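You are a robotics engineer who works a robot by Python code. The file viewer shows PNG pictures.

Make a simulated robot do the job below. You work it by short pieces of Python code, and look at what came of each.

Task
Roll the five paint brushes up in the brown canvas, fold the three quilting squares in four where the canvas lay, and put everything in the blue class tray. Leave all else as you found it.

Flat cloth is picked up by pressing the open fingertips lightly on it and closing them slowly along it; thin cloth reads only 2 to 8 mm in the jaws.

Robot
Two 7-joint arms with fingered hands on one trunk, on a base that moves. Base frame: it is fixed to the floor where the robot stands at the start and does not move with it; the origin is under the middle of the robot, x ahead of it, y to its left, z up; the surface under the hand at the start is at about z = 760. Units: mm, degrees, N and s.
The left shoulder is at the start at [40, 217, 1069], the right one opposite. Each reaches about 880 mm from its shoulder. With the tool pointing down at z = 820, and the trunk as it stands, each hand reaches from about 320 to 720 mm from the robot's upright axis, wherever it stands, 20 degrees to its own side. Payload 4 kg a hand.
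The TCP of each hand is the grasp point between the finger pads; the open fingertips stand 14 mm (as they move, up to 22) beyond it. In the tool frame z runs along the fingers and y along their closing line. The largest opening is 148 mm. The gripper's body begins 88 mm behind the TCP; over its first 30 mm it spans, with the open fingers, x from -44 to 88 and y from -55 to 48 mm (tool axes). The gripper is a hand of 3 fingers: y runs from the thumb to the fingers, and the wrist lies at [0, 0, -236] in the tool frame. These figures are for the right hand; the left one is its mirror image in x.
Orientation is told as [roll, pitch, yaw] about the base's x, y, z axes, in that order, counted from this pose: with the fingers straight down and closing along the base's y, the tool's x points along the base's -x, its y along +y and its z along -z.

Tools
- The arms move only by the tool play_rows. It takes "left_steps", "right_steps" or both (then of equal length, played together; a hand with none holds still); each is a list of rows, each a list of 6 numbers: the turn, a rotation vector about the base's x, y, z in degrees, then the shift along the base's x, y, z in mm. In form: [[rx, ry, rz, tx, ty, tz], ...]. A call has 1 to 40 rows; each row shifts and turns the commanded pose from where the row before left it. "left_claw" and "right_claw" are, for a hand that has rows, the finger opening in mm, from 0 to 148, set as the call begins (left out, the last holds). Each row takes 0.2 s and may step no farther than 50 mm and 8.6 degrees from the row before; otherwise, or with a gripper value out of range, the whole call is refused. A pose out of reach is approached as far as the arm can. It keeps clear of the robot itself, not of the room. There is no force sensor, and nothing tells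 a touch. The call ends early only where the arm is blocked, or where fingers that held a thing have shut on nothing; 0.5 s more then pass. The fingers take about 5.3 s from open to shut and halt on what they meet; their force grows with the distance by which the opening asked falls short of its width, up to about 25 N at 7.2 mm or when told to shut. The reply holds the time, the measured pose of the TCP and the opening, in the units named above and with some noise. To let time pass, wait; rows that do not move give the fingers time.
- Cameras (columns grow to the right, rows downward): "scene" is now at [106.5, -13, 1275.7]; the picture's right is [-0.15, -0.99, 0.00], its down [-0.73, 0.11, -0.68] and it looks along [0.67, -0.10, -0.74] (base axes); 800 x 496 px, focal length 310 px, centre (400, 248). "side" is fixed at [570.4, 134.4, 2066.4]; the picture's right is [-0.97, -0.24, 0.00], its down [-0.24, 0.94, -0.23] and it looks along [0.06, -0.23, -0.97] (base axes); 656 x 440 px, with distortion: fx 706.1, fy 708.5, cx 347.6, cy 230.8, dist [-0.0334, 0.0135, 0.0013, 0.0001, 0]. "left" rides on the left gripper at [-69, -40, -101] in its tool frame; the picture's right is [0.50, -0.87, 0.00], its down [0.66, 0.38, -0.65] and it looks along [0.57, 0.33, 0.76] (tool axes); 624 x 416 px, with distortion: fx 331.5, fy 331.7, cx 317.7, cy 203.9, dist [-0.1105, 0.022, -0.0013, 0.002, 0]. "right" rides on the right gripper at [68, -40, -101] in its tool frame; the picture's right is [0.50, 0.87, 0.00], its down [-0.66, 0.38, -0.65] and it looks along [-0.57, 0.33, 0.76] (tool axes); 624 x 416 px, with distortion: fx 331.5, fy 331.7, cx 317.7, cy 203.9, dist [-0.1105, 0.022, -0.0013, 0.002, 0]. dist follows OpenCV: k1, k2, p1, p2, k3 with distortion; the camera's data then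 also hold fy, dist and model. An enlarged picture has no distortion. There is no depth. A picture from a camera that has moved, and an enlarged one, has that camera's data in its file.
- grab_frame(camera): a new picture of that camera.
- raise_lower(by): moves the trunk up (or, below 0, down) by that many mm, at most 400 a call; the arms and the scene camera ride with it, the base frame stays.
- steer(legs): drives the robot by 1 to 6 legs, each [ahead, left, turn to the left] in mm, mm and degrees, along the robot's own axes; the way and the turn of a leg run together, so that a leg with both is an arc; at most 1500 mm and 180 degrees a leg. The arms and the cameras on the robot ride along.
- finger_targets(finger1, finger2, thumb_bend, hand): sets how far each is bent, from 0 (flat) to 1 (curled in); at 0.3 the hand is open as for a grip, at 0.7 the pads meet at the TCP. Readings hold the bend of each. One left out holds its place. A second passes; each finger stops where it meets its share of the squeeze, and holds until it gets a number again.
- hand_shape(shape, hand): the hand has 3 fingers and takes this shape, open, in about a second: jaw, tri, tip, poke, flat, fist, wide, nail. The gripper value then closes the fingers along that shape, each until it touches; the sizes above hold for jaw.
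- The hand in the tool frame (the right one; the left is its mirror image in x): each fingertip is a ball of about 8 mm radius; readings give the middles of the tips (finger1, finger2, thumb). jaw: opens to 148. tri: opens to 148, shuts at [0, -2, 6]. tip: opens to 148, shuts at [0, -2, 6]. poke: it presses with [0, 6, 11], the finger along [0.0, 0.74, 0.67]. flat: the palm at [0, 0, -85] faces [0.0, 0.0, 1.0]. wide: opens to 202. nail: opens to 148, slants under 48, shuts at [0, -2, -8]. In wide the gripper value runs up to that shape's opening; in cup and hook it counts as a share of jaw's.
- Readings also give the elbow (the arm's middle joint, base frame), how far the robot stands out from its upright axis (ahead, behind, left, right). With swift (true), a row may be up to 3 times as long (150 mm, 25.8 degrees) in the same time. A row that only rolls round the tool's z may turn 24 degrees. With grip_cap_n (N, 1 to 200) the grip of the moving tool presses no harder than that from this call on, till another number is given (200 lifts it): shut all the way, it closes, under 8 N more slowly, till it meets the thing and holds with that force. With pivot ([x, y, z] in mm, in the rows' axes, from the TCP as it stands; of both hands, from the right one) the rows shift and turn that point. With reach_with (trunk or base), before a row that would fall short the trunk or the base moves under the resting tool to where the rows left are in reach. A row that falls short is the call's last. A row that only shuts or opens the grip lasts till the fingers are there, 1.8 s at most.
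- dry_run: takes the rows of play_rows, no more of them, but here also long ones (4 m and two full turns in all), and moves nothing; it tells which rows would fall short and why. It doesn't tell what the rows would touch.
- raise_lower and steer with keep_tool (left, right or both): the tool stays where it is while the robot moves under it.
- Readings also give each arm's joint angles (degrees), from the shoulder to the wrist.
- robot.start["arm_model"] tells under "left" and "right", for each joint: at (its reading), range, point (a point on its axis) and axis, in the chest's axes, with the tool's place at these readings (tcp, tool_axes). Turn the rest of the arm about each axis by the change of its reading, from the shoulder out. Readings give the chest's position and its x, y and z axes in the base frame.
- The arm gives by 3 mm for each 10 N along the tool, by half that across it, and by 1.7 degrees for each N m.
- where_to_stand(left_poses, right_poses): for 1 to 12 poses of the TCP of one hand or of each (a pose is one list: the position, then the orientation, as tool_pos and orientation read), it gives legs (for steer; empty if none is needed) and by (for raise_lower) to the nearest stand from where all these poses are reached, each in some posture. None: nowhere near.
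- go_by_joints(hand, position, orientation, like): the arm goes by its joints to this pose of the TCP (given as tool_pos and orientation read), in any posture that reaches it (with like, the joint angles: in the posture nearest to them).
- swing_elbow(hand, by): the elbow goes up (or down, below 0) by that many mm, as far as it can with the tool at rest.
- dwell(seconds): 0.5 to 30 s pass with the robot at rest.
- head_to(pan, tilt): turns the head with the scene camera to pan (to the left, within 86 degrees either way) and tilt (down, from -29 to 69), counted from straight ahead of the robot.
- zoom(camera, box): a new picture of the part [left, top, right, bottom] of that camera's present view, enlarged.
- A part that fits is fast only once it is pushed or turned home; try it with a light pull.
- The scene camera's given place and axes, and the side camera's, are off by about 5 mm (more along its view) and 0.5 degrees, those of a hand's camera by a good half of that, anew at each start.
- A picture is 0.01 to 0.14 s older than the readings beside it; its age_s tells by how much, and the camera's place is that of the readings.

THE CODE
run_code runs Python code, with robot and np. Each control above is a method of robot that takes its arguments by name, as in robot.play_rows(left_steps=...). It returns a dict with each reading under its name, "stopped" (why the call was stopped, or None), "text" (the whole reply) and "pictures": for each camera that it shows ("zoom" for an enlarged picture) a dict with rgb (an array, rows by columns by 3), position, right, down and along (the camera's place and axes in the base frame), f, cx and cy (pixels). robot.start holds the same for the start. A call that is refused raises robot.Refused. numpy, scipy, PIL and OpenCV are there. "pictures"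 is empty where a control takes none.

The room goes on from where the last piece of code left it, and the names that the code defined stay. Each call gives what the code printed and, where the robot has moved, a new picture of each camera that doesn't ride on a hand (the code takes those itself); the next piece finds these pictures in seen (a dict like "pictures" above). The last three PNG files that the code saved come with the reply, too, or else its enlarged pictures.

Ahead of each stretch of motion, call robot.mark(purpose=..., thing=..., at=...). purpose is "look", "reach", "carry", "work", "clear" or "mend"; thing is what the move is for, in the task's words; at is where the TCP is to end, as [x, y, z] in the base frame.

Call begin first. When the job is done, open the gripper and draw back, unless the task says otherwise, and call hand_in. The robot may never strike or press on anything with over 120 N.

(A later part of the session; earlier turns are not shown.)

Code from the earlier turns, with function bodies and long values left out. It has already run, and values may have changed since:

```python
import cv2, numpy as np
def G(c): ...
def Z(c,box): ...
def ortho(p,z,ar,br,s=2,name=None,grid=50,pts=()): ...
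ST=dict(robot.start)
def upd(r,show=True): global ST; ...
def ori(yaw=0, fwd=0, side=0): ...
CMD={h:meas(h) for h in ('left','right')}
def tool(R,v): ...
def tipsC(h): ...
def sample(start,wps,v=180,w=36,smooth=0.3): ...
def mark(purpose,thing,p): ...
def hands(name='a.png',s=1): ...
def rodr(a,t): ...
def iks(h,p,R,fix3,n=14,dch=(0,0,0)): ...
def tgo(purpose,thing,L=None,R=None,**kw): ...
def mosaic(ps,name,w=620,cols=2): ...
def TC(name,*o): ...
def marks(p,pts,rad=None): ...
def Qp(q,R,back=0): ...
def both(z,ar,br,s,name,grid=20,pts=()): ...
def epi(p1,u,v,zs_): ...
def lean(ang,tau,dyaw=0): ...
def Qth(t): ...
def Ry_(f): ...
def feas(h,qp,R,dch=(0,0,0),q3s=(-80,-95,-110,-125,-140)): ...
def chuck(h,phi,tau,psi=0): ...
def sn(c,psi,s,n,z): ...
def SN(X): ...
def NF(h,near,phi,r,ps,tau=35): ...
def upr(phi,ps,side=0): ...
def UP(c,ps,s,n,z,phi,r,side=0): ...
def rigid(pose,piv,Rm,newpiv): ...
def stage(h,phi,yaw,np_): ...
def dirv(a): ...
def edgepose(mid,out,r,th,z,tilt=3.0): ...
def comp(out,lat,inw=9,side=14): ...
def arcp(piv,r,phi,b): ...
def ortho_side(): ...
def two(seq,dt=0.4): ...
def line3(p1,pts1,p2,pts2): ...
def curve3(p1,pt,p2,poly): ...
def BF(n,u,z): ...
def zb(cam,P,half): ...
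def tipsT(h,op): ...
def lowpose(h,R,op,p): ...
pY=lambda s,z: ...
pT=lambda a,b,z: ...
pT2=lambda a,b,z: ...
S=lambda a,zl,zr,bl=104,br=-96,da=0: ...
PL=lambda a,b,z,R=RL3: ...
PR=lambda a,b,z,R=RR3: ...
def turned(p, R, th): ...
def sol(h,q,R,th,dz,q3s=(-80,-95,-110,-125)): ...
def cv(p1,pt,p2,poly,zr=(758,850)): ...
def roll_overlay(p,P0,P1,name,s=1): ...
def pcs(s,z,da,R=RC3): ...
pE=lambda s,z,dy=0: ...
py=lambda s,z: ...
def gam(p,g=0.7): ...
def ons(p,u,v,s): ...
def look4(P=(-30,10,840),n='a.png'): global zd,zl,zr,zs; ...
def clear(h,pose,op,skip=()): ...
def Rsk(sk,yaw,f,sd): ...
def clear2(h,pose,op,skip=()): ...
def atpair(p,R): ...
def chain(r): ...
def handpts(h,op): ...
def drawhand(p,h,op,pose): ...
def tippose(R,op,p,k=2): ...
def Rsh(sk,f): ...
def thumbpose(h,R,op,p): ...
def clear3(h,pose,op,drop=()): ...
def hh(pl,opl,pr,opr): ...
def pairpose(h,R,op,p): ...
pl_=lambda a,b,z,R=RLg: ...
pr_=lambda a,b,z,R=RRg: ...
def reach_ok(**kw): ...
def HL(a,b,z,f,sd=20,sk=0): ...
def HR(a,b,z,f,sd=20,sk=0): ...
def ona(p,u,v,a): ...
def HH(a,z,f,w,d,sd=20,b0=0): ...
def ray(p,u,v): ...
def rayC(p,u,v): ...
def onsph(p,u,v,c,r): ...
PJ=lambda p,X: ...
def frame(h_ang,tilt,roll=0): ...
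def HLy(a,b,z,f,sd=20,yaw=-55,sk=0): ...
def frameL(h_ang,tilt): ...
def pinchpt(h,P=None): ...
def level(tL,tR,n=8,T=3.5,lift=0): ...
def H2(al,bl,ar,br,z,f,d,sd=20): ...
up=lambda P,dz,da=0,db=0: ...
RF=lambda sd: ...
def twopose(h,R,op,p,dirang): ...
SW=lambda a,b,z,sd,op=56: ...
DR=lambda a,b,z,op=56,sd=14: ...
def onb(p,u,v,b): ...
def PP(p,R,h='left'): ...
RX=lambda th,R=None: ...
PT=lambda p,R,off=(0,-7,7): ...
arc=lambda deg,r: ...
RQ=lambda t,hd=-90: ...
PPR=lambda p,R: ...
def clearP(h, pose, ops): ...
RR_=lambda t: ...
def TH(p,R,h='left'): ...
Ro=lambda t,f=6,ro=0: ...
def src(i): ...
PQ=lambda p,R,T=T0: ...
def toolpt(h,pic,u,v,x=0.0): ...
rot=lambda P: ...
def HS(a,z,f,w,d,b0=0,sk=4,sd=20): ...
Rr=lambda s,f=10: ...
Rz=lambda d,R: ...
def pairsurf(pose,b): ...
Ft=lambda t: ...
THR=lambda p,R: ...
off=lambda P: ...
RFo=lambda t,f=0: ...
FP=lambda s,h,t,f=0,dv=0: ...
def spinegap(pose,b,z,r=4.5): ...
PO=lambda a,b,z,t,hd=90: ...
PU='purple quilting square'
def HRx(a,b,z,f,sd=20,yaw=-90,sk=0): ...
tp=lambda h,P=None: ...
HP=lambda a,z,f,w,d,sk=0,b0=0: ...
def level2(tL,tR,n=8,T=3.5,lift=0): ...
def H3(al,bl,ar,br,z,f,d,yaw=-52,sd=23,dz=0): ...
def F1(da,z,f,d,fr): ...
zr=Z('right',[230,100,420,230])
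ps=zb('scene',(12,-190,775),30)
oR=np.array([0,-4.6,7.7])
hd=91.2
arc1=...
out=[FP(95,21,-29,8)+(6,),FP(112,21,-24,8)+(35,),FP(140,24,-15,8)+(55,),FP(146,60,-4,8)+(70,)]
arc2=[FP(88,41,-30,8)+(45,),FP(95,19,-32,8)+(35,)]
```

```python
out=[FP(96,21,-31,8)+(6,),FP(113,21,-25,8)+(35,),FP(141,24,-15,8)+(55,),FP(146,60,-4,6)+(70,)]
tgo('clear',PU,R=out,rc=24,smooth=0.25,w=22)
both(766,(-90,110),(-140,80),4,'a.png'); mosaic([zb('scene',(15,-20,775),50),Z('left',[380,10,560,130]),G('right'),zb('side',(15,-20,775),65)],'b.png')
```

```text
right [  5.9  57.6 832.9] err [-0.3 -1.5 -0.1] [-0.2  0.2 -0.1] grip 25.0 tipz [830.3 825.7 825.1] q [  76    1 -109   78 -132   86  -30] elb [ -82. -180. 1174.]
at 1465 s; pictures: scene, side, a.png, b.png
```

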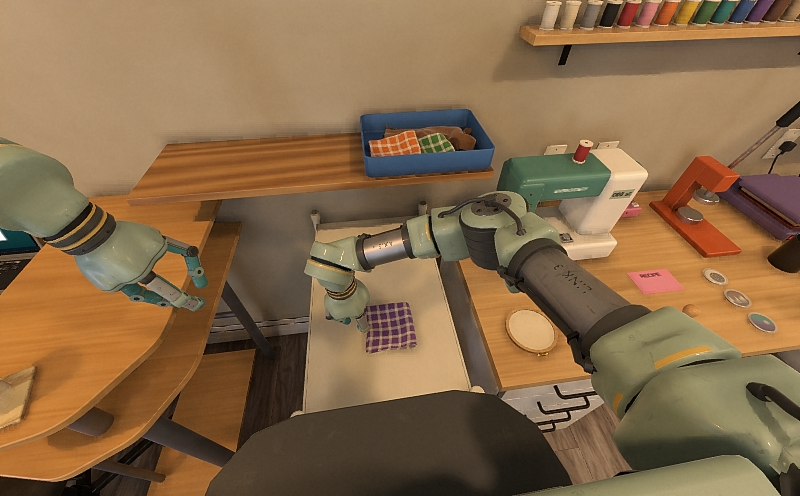

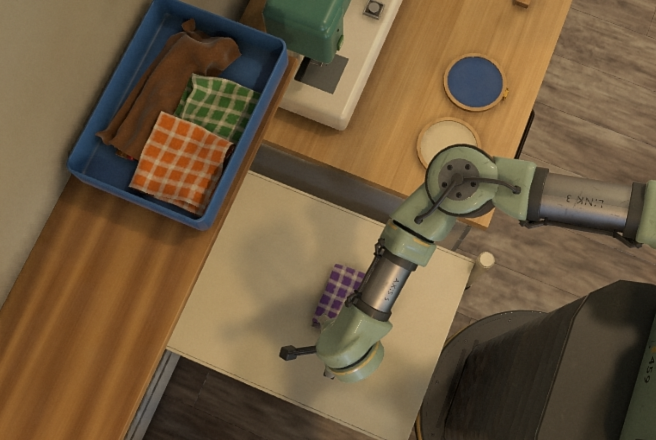

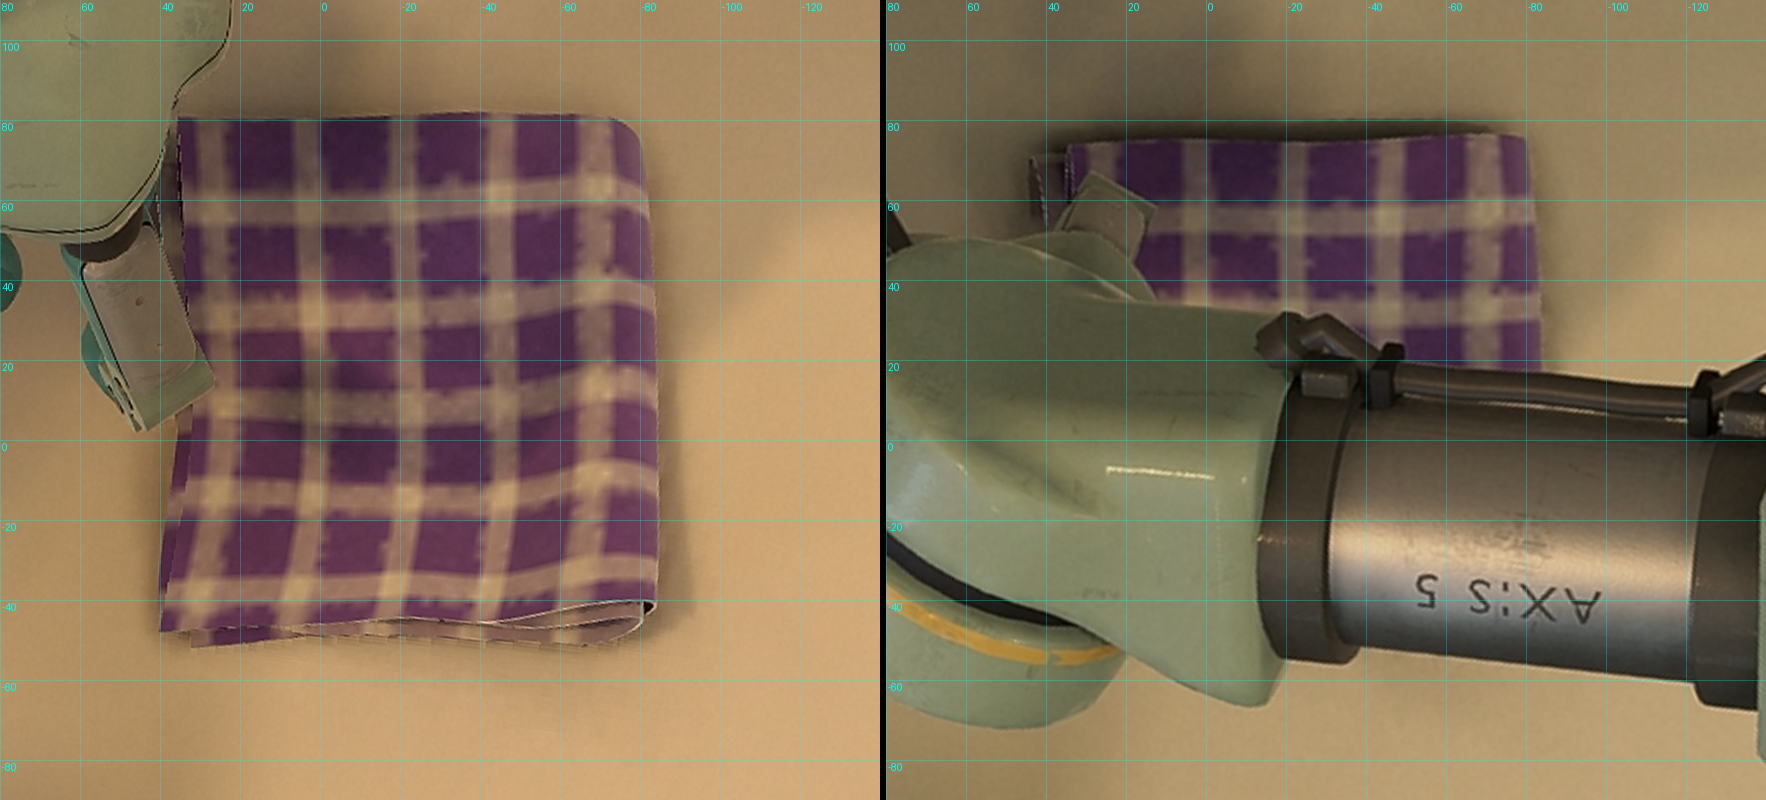

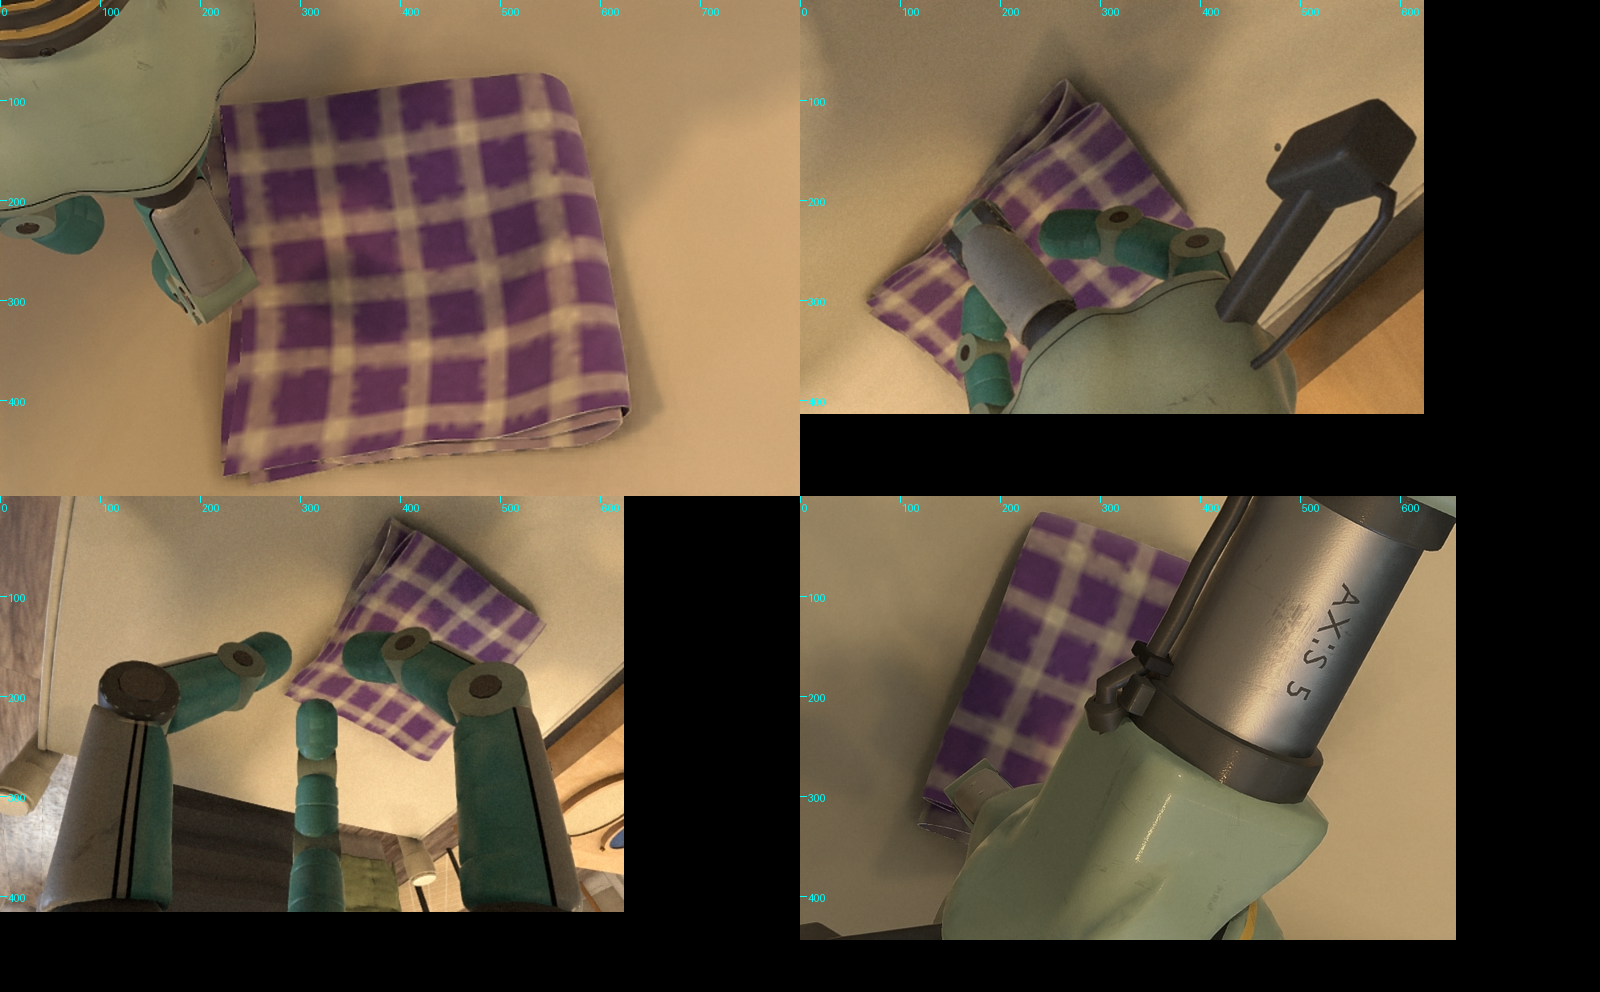

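```python
mark('reach',PU,(15,-50,770))
upd(robot.finger_targets(finger1=0.68,finger2=0.68,thumb_bend=0.15,hand='right'),False); T=np.array(ST['right_fingertips']); print(T)
tgo('reach',PU,R=[PPR((12,-15,818),Ft(10))+(110,),PPR((15,-49,790),Ft(16))+(70,),PPR((15,-49,777),Ft(16))+(35,),PPR((15,-49,770.2),Ft(16))+(15,)],w=36)
print(tipsC('right'),ST['right_fingertips'])
T1=np.array(ST['right_fingertips'])[:2].mean(0)
mosaic([zb('scene',(15,-40,770),55),G('right')],'a.png'); both(766,(-90,110),(-140,80),4,'b.png')
```

```text
[[ 11.    6.2   6.1]
 [-10.8   6.1   6.2]
 [ -0.3 -54.8   7.9]]
right [ 14.6 -47.2 778.1] err [-0.3 -2.4  0.3] [-0.1  0.2  0. ] grip 80.3 tipz [770.5 770.5 801.4] q [  63   25  -97   82 -122   65  -47] elb [-124. -332. 1116.]
[[ 25.5 -51.5 770.5]
 [  3.7 -51.4 770.5]
 [ 13.6  38.8 801.4]] [[11.0, 6.2, 6.1], [-10.8, 6.1, 6.2], [-1.0, -89.1, 1.2]]
at 1469 s; pictures: scene, side, a.png, b.png
```

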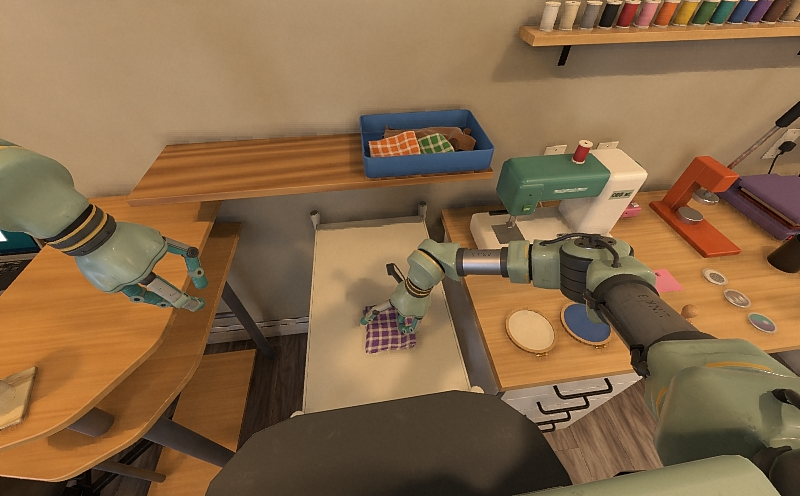

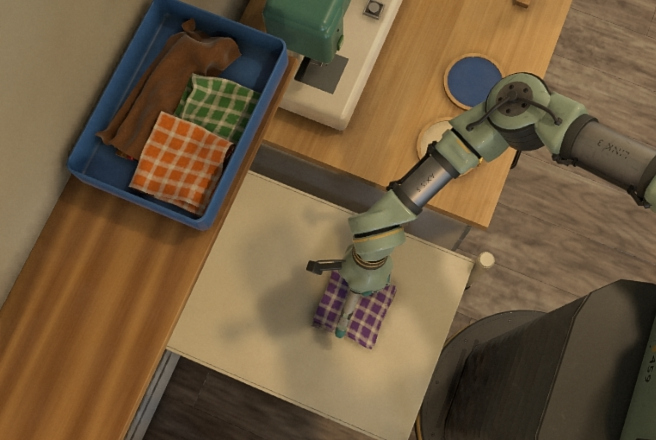

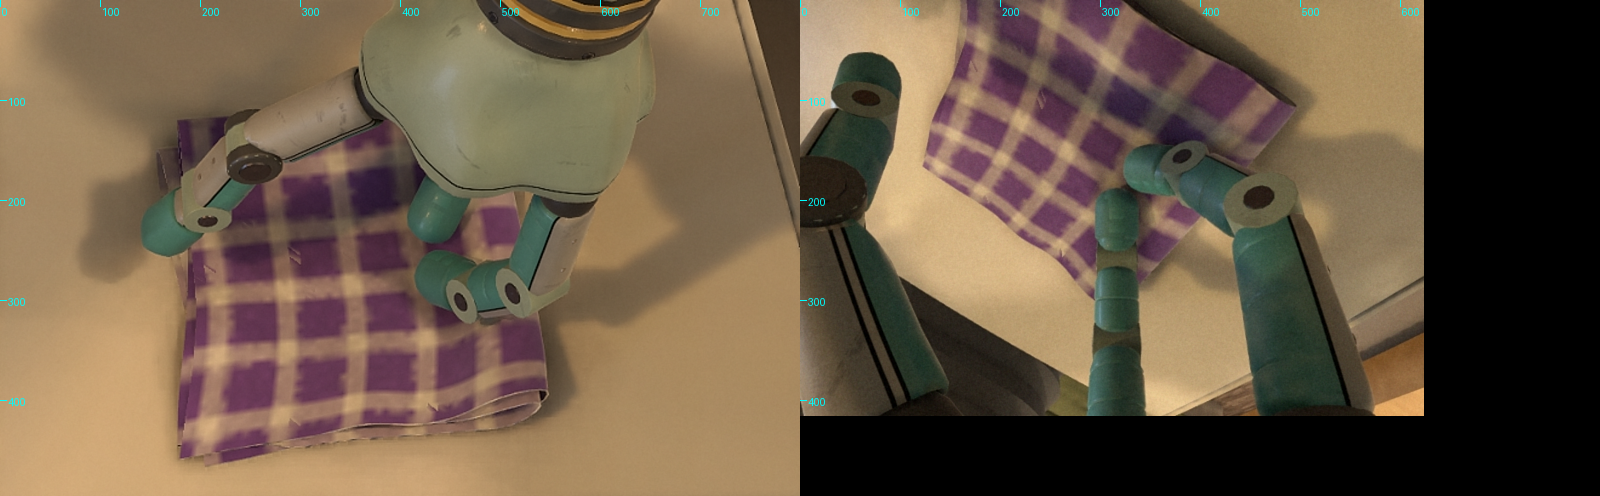

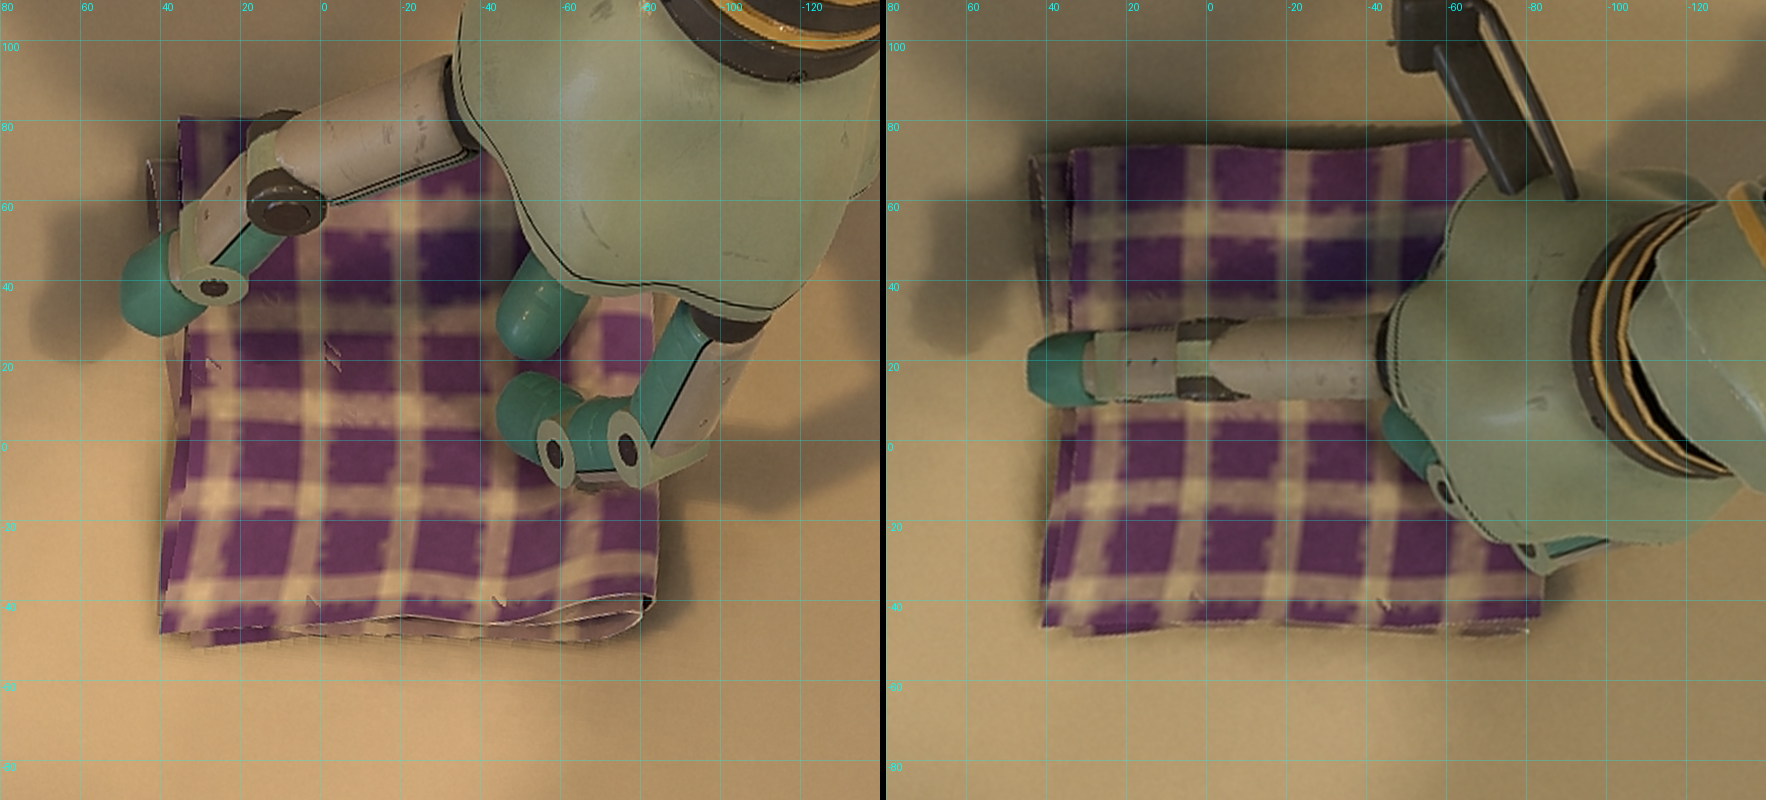

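```python
path=[PQ((15,-60,770.0),Ft(16),T1)+(40,),PQ((15,-172,770.0),Ft(16),T1)+(80,),('wait',0.2),PQ((15,-176,795),Ft(16),T1)+(50,),PQ((14,-214,791),Ft(16),T1)+(75,)]
tgo('carry',PU,R=path,smooth=0.25); print(ST['right_fingertips'])
both(765,(-90,100),(-250,-50),4,'a.png'); hands('b.png')
```

```text
right [  13.2 -212.4  798.1] err [-0.7 -2.6 -0.5] [-0.1  0.2  0. ] grip 97.9 tipz [791.8 791.3 834.8] q [  64   45  -96   87 -112   64  -65] elb [-177. -445. 1150.]
[[9.2, 5.6, 4.9], [-10.4, 6.2, 5.3], [0.2, -106.3, -7.9]]
at 1473 s; pictures: scene, side, a.png, b.png
```

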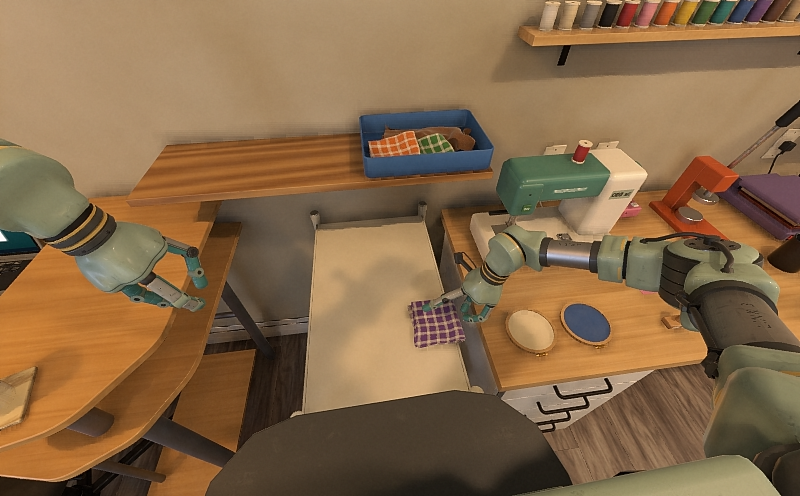

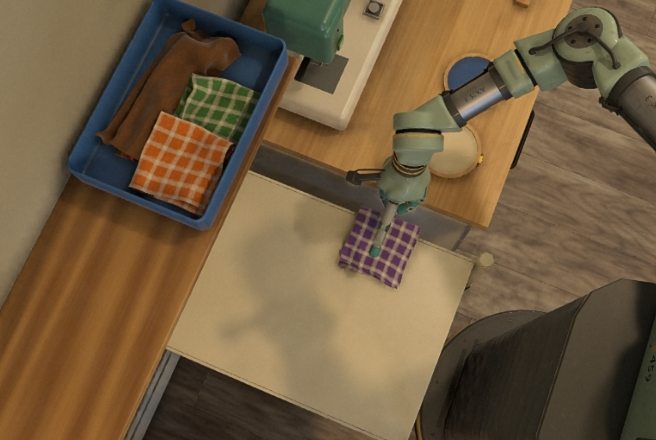

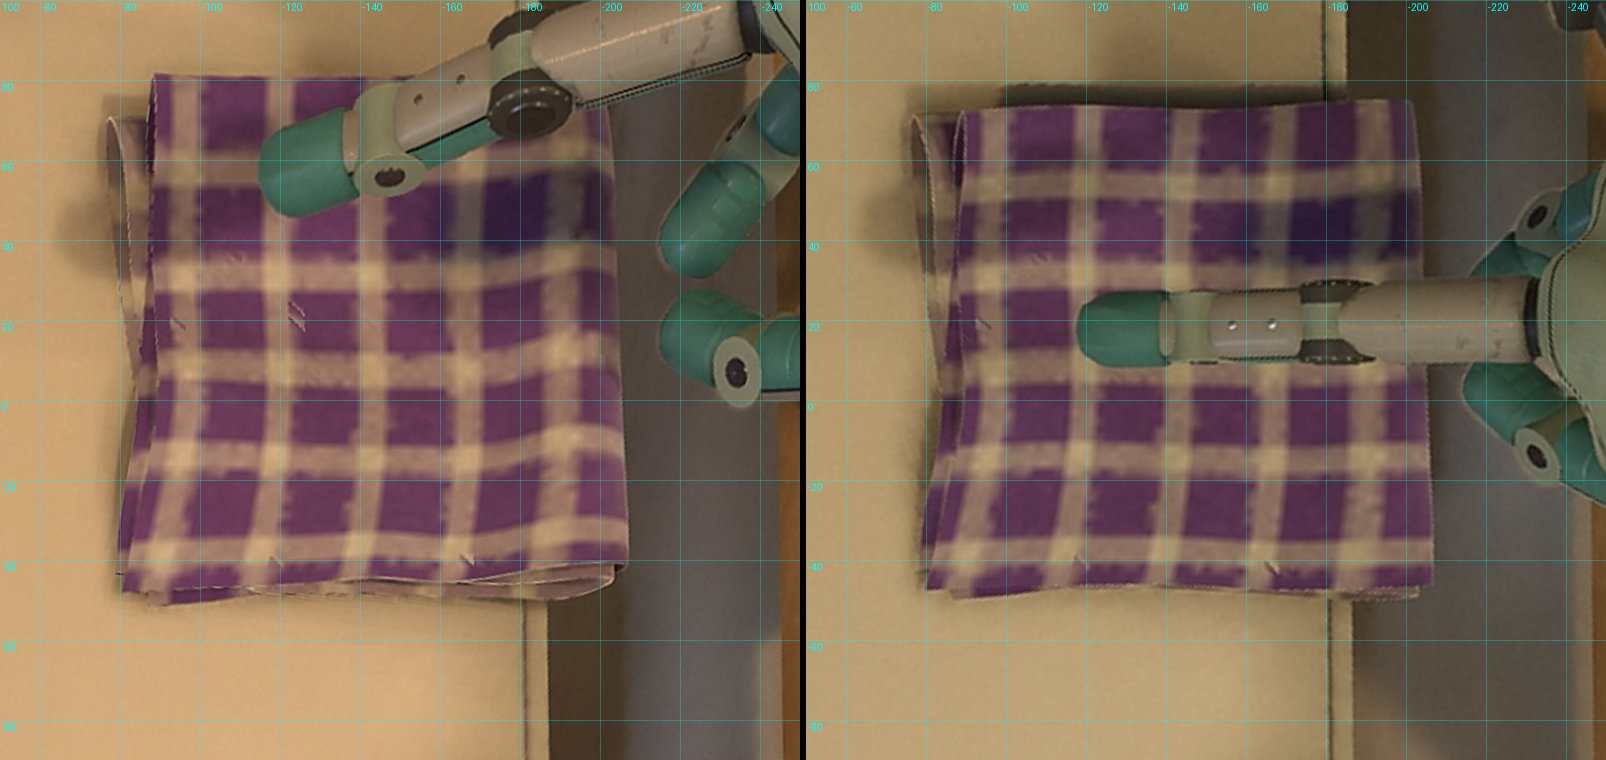

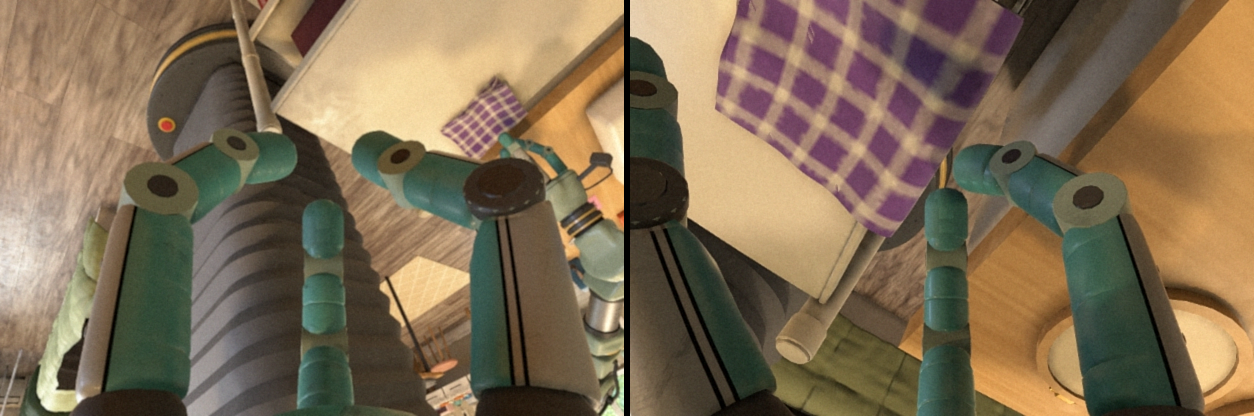

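```python
a0=14
sc=[PPR((a0,-214,765),Ft(16))+(45,),PPR((a0,-211.5,750),Ft(17))+(28,),PPR((a0,-203.5,739),Ft(21))+(24,),PPR((a0,-194.5,736),Ft(27))+(20,)]
rise=[PPR((a0,-194,748),Ft(33))+(18,),PPR((a0,-194,761),Ft(41))+(18,),PPR((a0,-192.5,773),Ft(47))+(18,)]
T=np.array(ST['right_fingertips']); S_=[off(s) for s in sample(CMD['right'],sc,w=16,smooth=0.1)]
cd=[clearP('right',o,('rdesk',))[0] for o in S_]; sg=[float(spinegap(o,-200.5,763)) for o in S_]; tz=[round((o[0]+tool(o[1],T[2]))[2]) for o in S_]
print(cd,sg,tz)
assert min(cd)>=2 and min(sg)>0 and min(tz)>778
tgo('reach',PU,R=sc+rise,w=16,smooth=0.12); print(tipsC('right'))
zr=Z('right',[220,60,460,260]); ps=zb('scene',(14,-180,770),30); pd=zb('side',(14,-180,770),50); mosaic([G('right'),zr,ps,pd],'a.png')
```

```text
[28, 22, 16, 12, 9, 6, 4, 3, 4, 6, 7, 7] [13.4, 7.1, 2.9, 1.9, 2.6, 4.8, 5.6, 6.0, 6.3, 5.7, 4.4, 3.4] [829, 820, 812, 806, 801, 797, 794, 793, 791, 793, 796, 798]
right [  14.2 -194.8  779.7] err [-0.4 -2.6 -1.1] [-0.2  0.4  0.2] grip 97.8 tipz [772.2 772.7 862. ] q [  46   44  -76   66  -74   64 -113] elb [-218. -441. 1083.]
[[  23.4 -195.   772.2]
 [   3.5 -193.3  772.7]
 [  14.6 -126.8  862. ]]
at 1478 s; pictures: scene, side, a.png
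```

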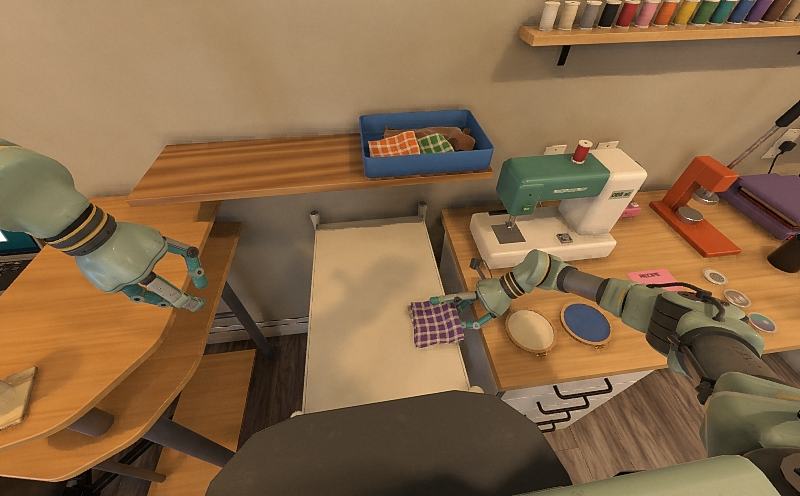

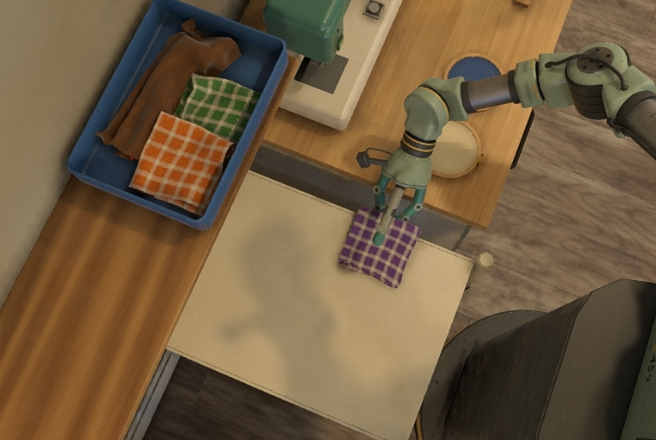

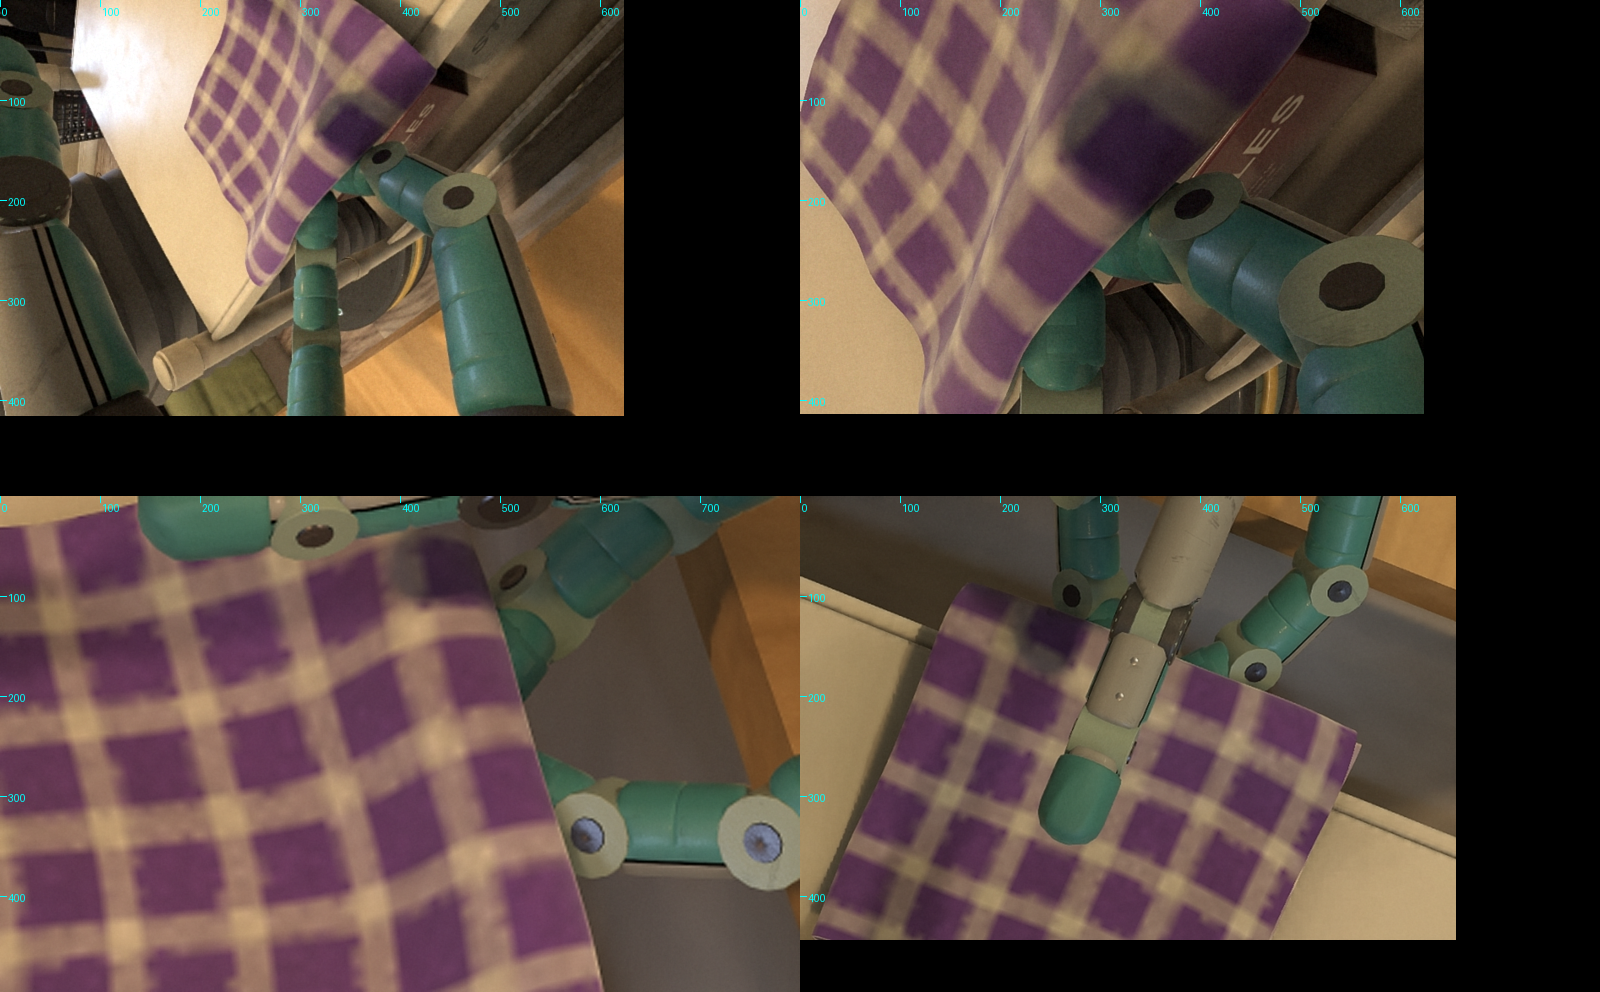

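```python
mark('reach',PU,CMD['right'][0])
upd(robot.finger_targets(thumb_bend=0.6,hand='right'),False); print(ST['right_fingertips'])
tgo('reach',PU,R=[('wait',2.0)],rc=0,grip_cap_n=9)
print(ST['right_fingertips'])
zr=Z('right',[230,100,420,230]); ps=zb('scene',(14,-190,775),30); mosaic([G('right'),zr,ps,zb('scene',(340,-150,1080),75)],'a.png')
ortho(Z('side',[50,0,320,240]),1070,(225,470),(-310,30),3.6,grid=20).save('b.png')
```

```text
[[9.2, 5.6, 4.9], [-10.7, 4.1, 5.9], [0.7, -39.1, 11.9]]
right [  14.3 -194.4  779.5] err [-0.3 -2.2 -1.3] [-0.2  0.4  0.2] grip 0.0 tipz [771.7 771.5 783.2] q [  46   44  -76   66  -74   63 -113] elb [-218. -441. 1083.]
[[5.2, 2.7, 8.4], [-5.1, 3.1, 8.4], [-0.2, -13.0, 8.5]]
at 1484 s; pictures: scene, side, a.png, b.png
```

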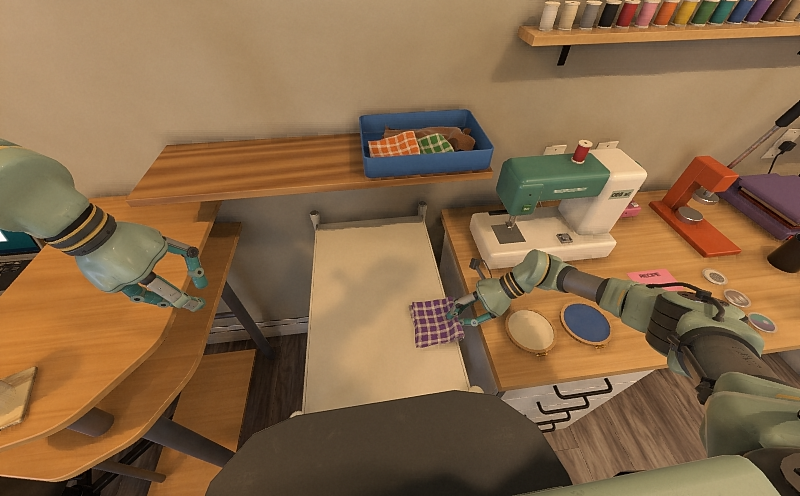

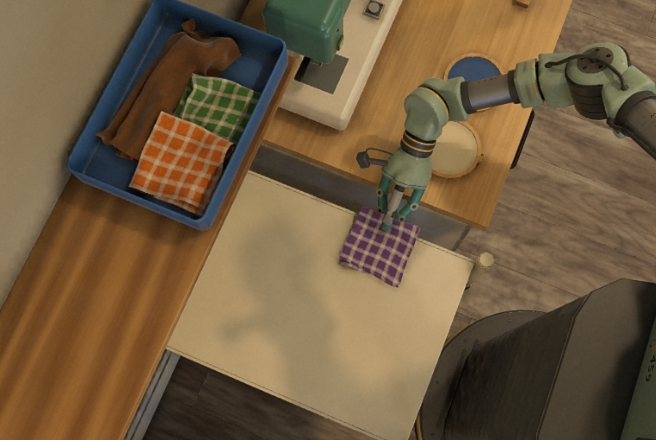

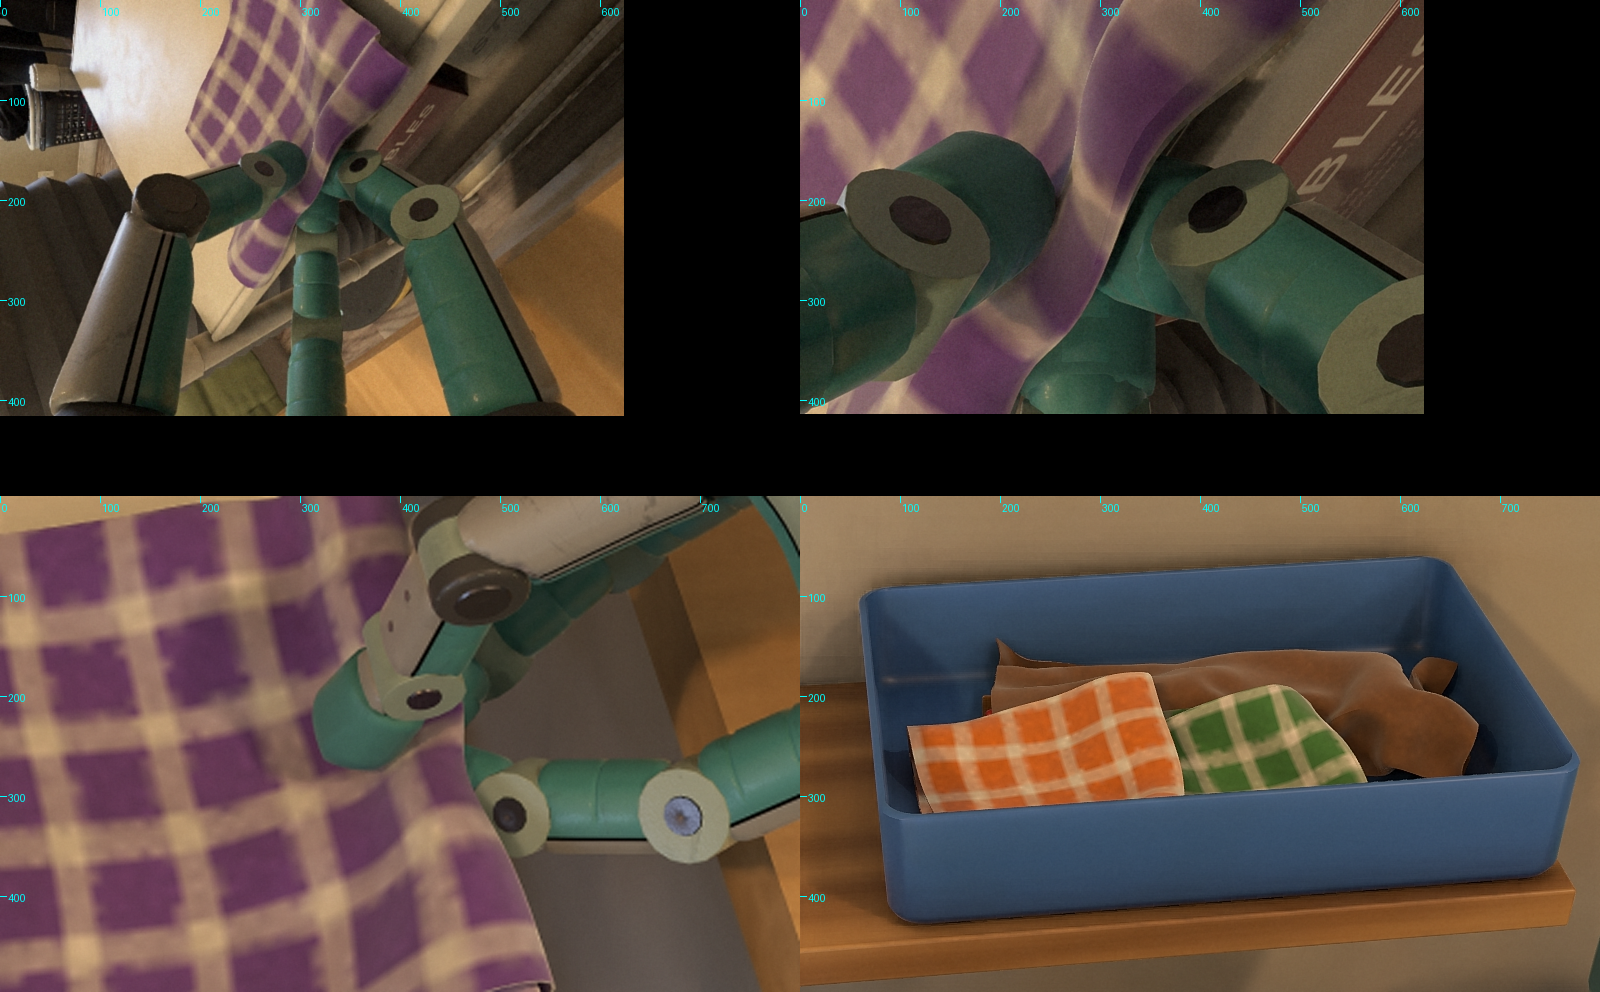

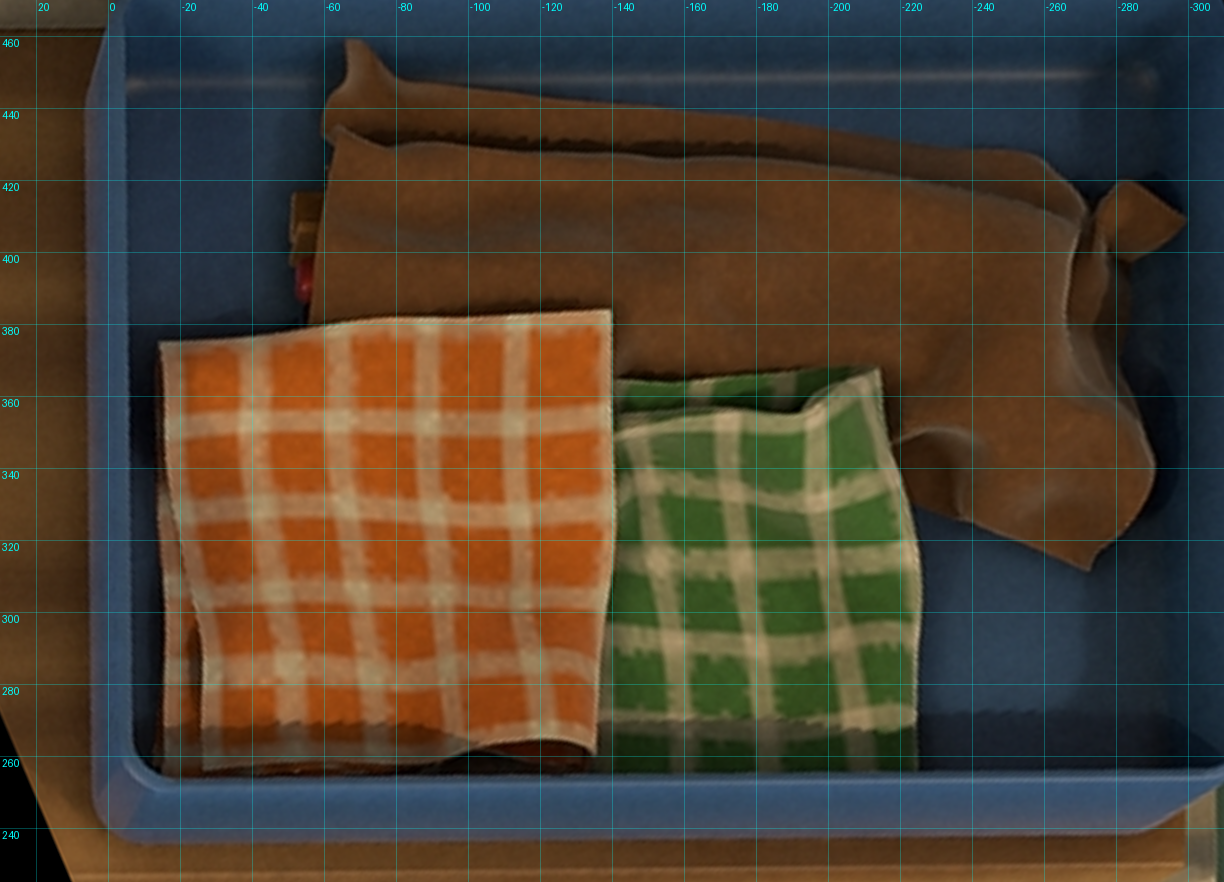

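```python
pT=zb('scene',(340,-150,1080),75); dT=Z('side',[50,0,320,240])
for nm,uvs,ab in (('farR',(351,177),(384,-139)),('farL',(108,230),(375,-14)),('greenFR',(482,189),(368,-214))):
    print(nm,TC(nm,(pT,*uvs),(dT,*PJ(dT,(*ab,1070)))))
sp=[(351,177),(362,205),(372,240),(380,270),(385,298)]
for ab in [(350,-140),(325,-140),(300,-138)]: print(ab,cv(dT,tuple(PJ(dT,(*ab,1070))),pT,sp,zr=(1060,1110)))
oR=np.array([0,-5.0,8.4])
path=[PO(14,-183,802,38)+(55,),PO(14,-160,855,20)+(85,),PO(14,-145,905,8)+(90,),PO(27,-190,1040,6,78)+(150,),PO(55,-270,1190,8,62)+(150,)]
Lw=Qp((-10,215,1095),ori(75,8,-12))
tgo('carry',PU,L=[('wait',2.0),Lw+(80,)],R=path,smooth=0.5,grip_cap_n=9,w=28)
print(ST['right_fingertips'])
mosaic([zb('scene',(55,-270,1130),110),G('right'),G('left')],'a.png')
```

```text
farR [ 369.9 -129.2 1102.9] [0.5, 0.5]
farR [ 369.9 -129.2 1102.9]
farL [ 369.4  -11.7 1083.4] [0.3, 0.3]
farL [ 369.4  -11.7 1083.4]
greenFR [ 354.7 -195.5 1102.4] [6.2, 6.2]
greenFR [ 354.7 -195.5 1102.4]
(350, -140) (np.float64(0.7), array([ 352.4, -142.1, 1063.2]))
(325, -140) (np.float64(2.4), array([ 320.8, -136.8, 1081.8]))
(300, -138) (np.float64(0.0), array([ 292. , -131.6, 1092. ]))
left [ -11.3  214.3 1101.5] err [-0.4 -2.   0.7] [-0.  -0.  -0.2] grip 25.4 tipz [1090.6 1096.4 1100.2] q [ 116   49 -114  115  -99   77   22] elb [-215.  484. 1376.]
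right [  52.  -277.8 1196.8] err [-0.1 -2.4 -0.8] [0.  0.4 0.2] grip 0.0 tipz [1188.5 1188.1 1190.1] q [ 113   50  -97   90 -110  115  -58] elb [-188. -467. 1372.]
[[6.1, 3.0, 7.9], [-5.1, 3.1, 8.4], [-0.2, -13.0, 8.5]]
at 1490 s; pictures: scene, side, a.png
```

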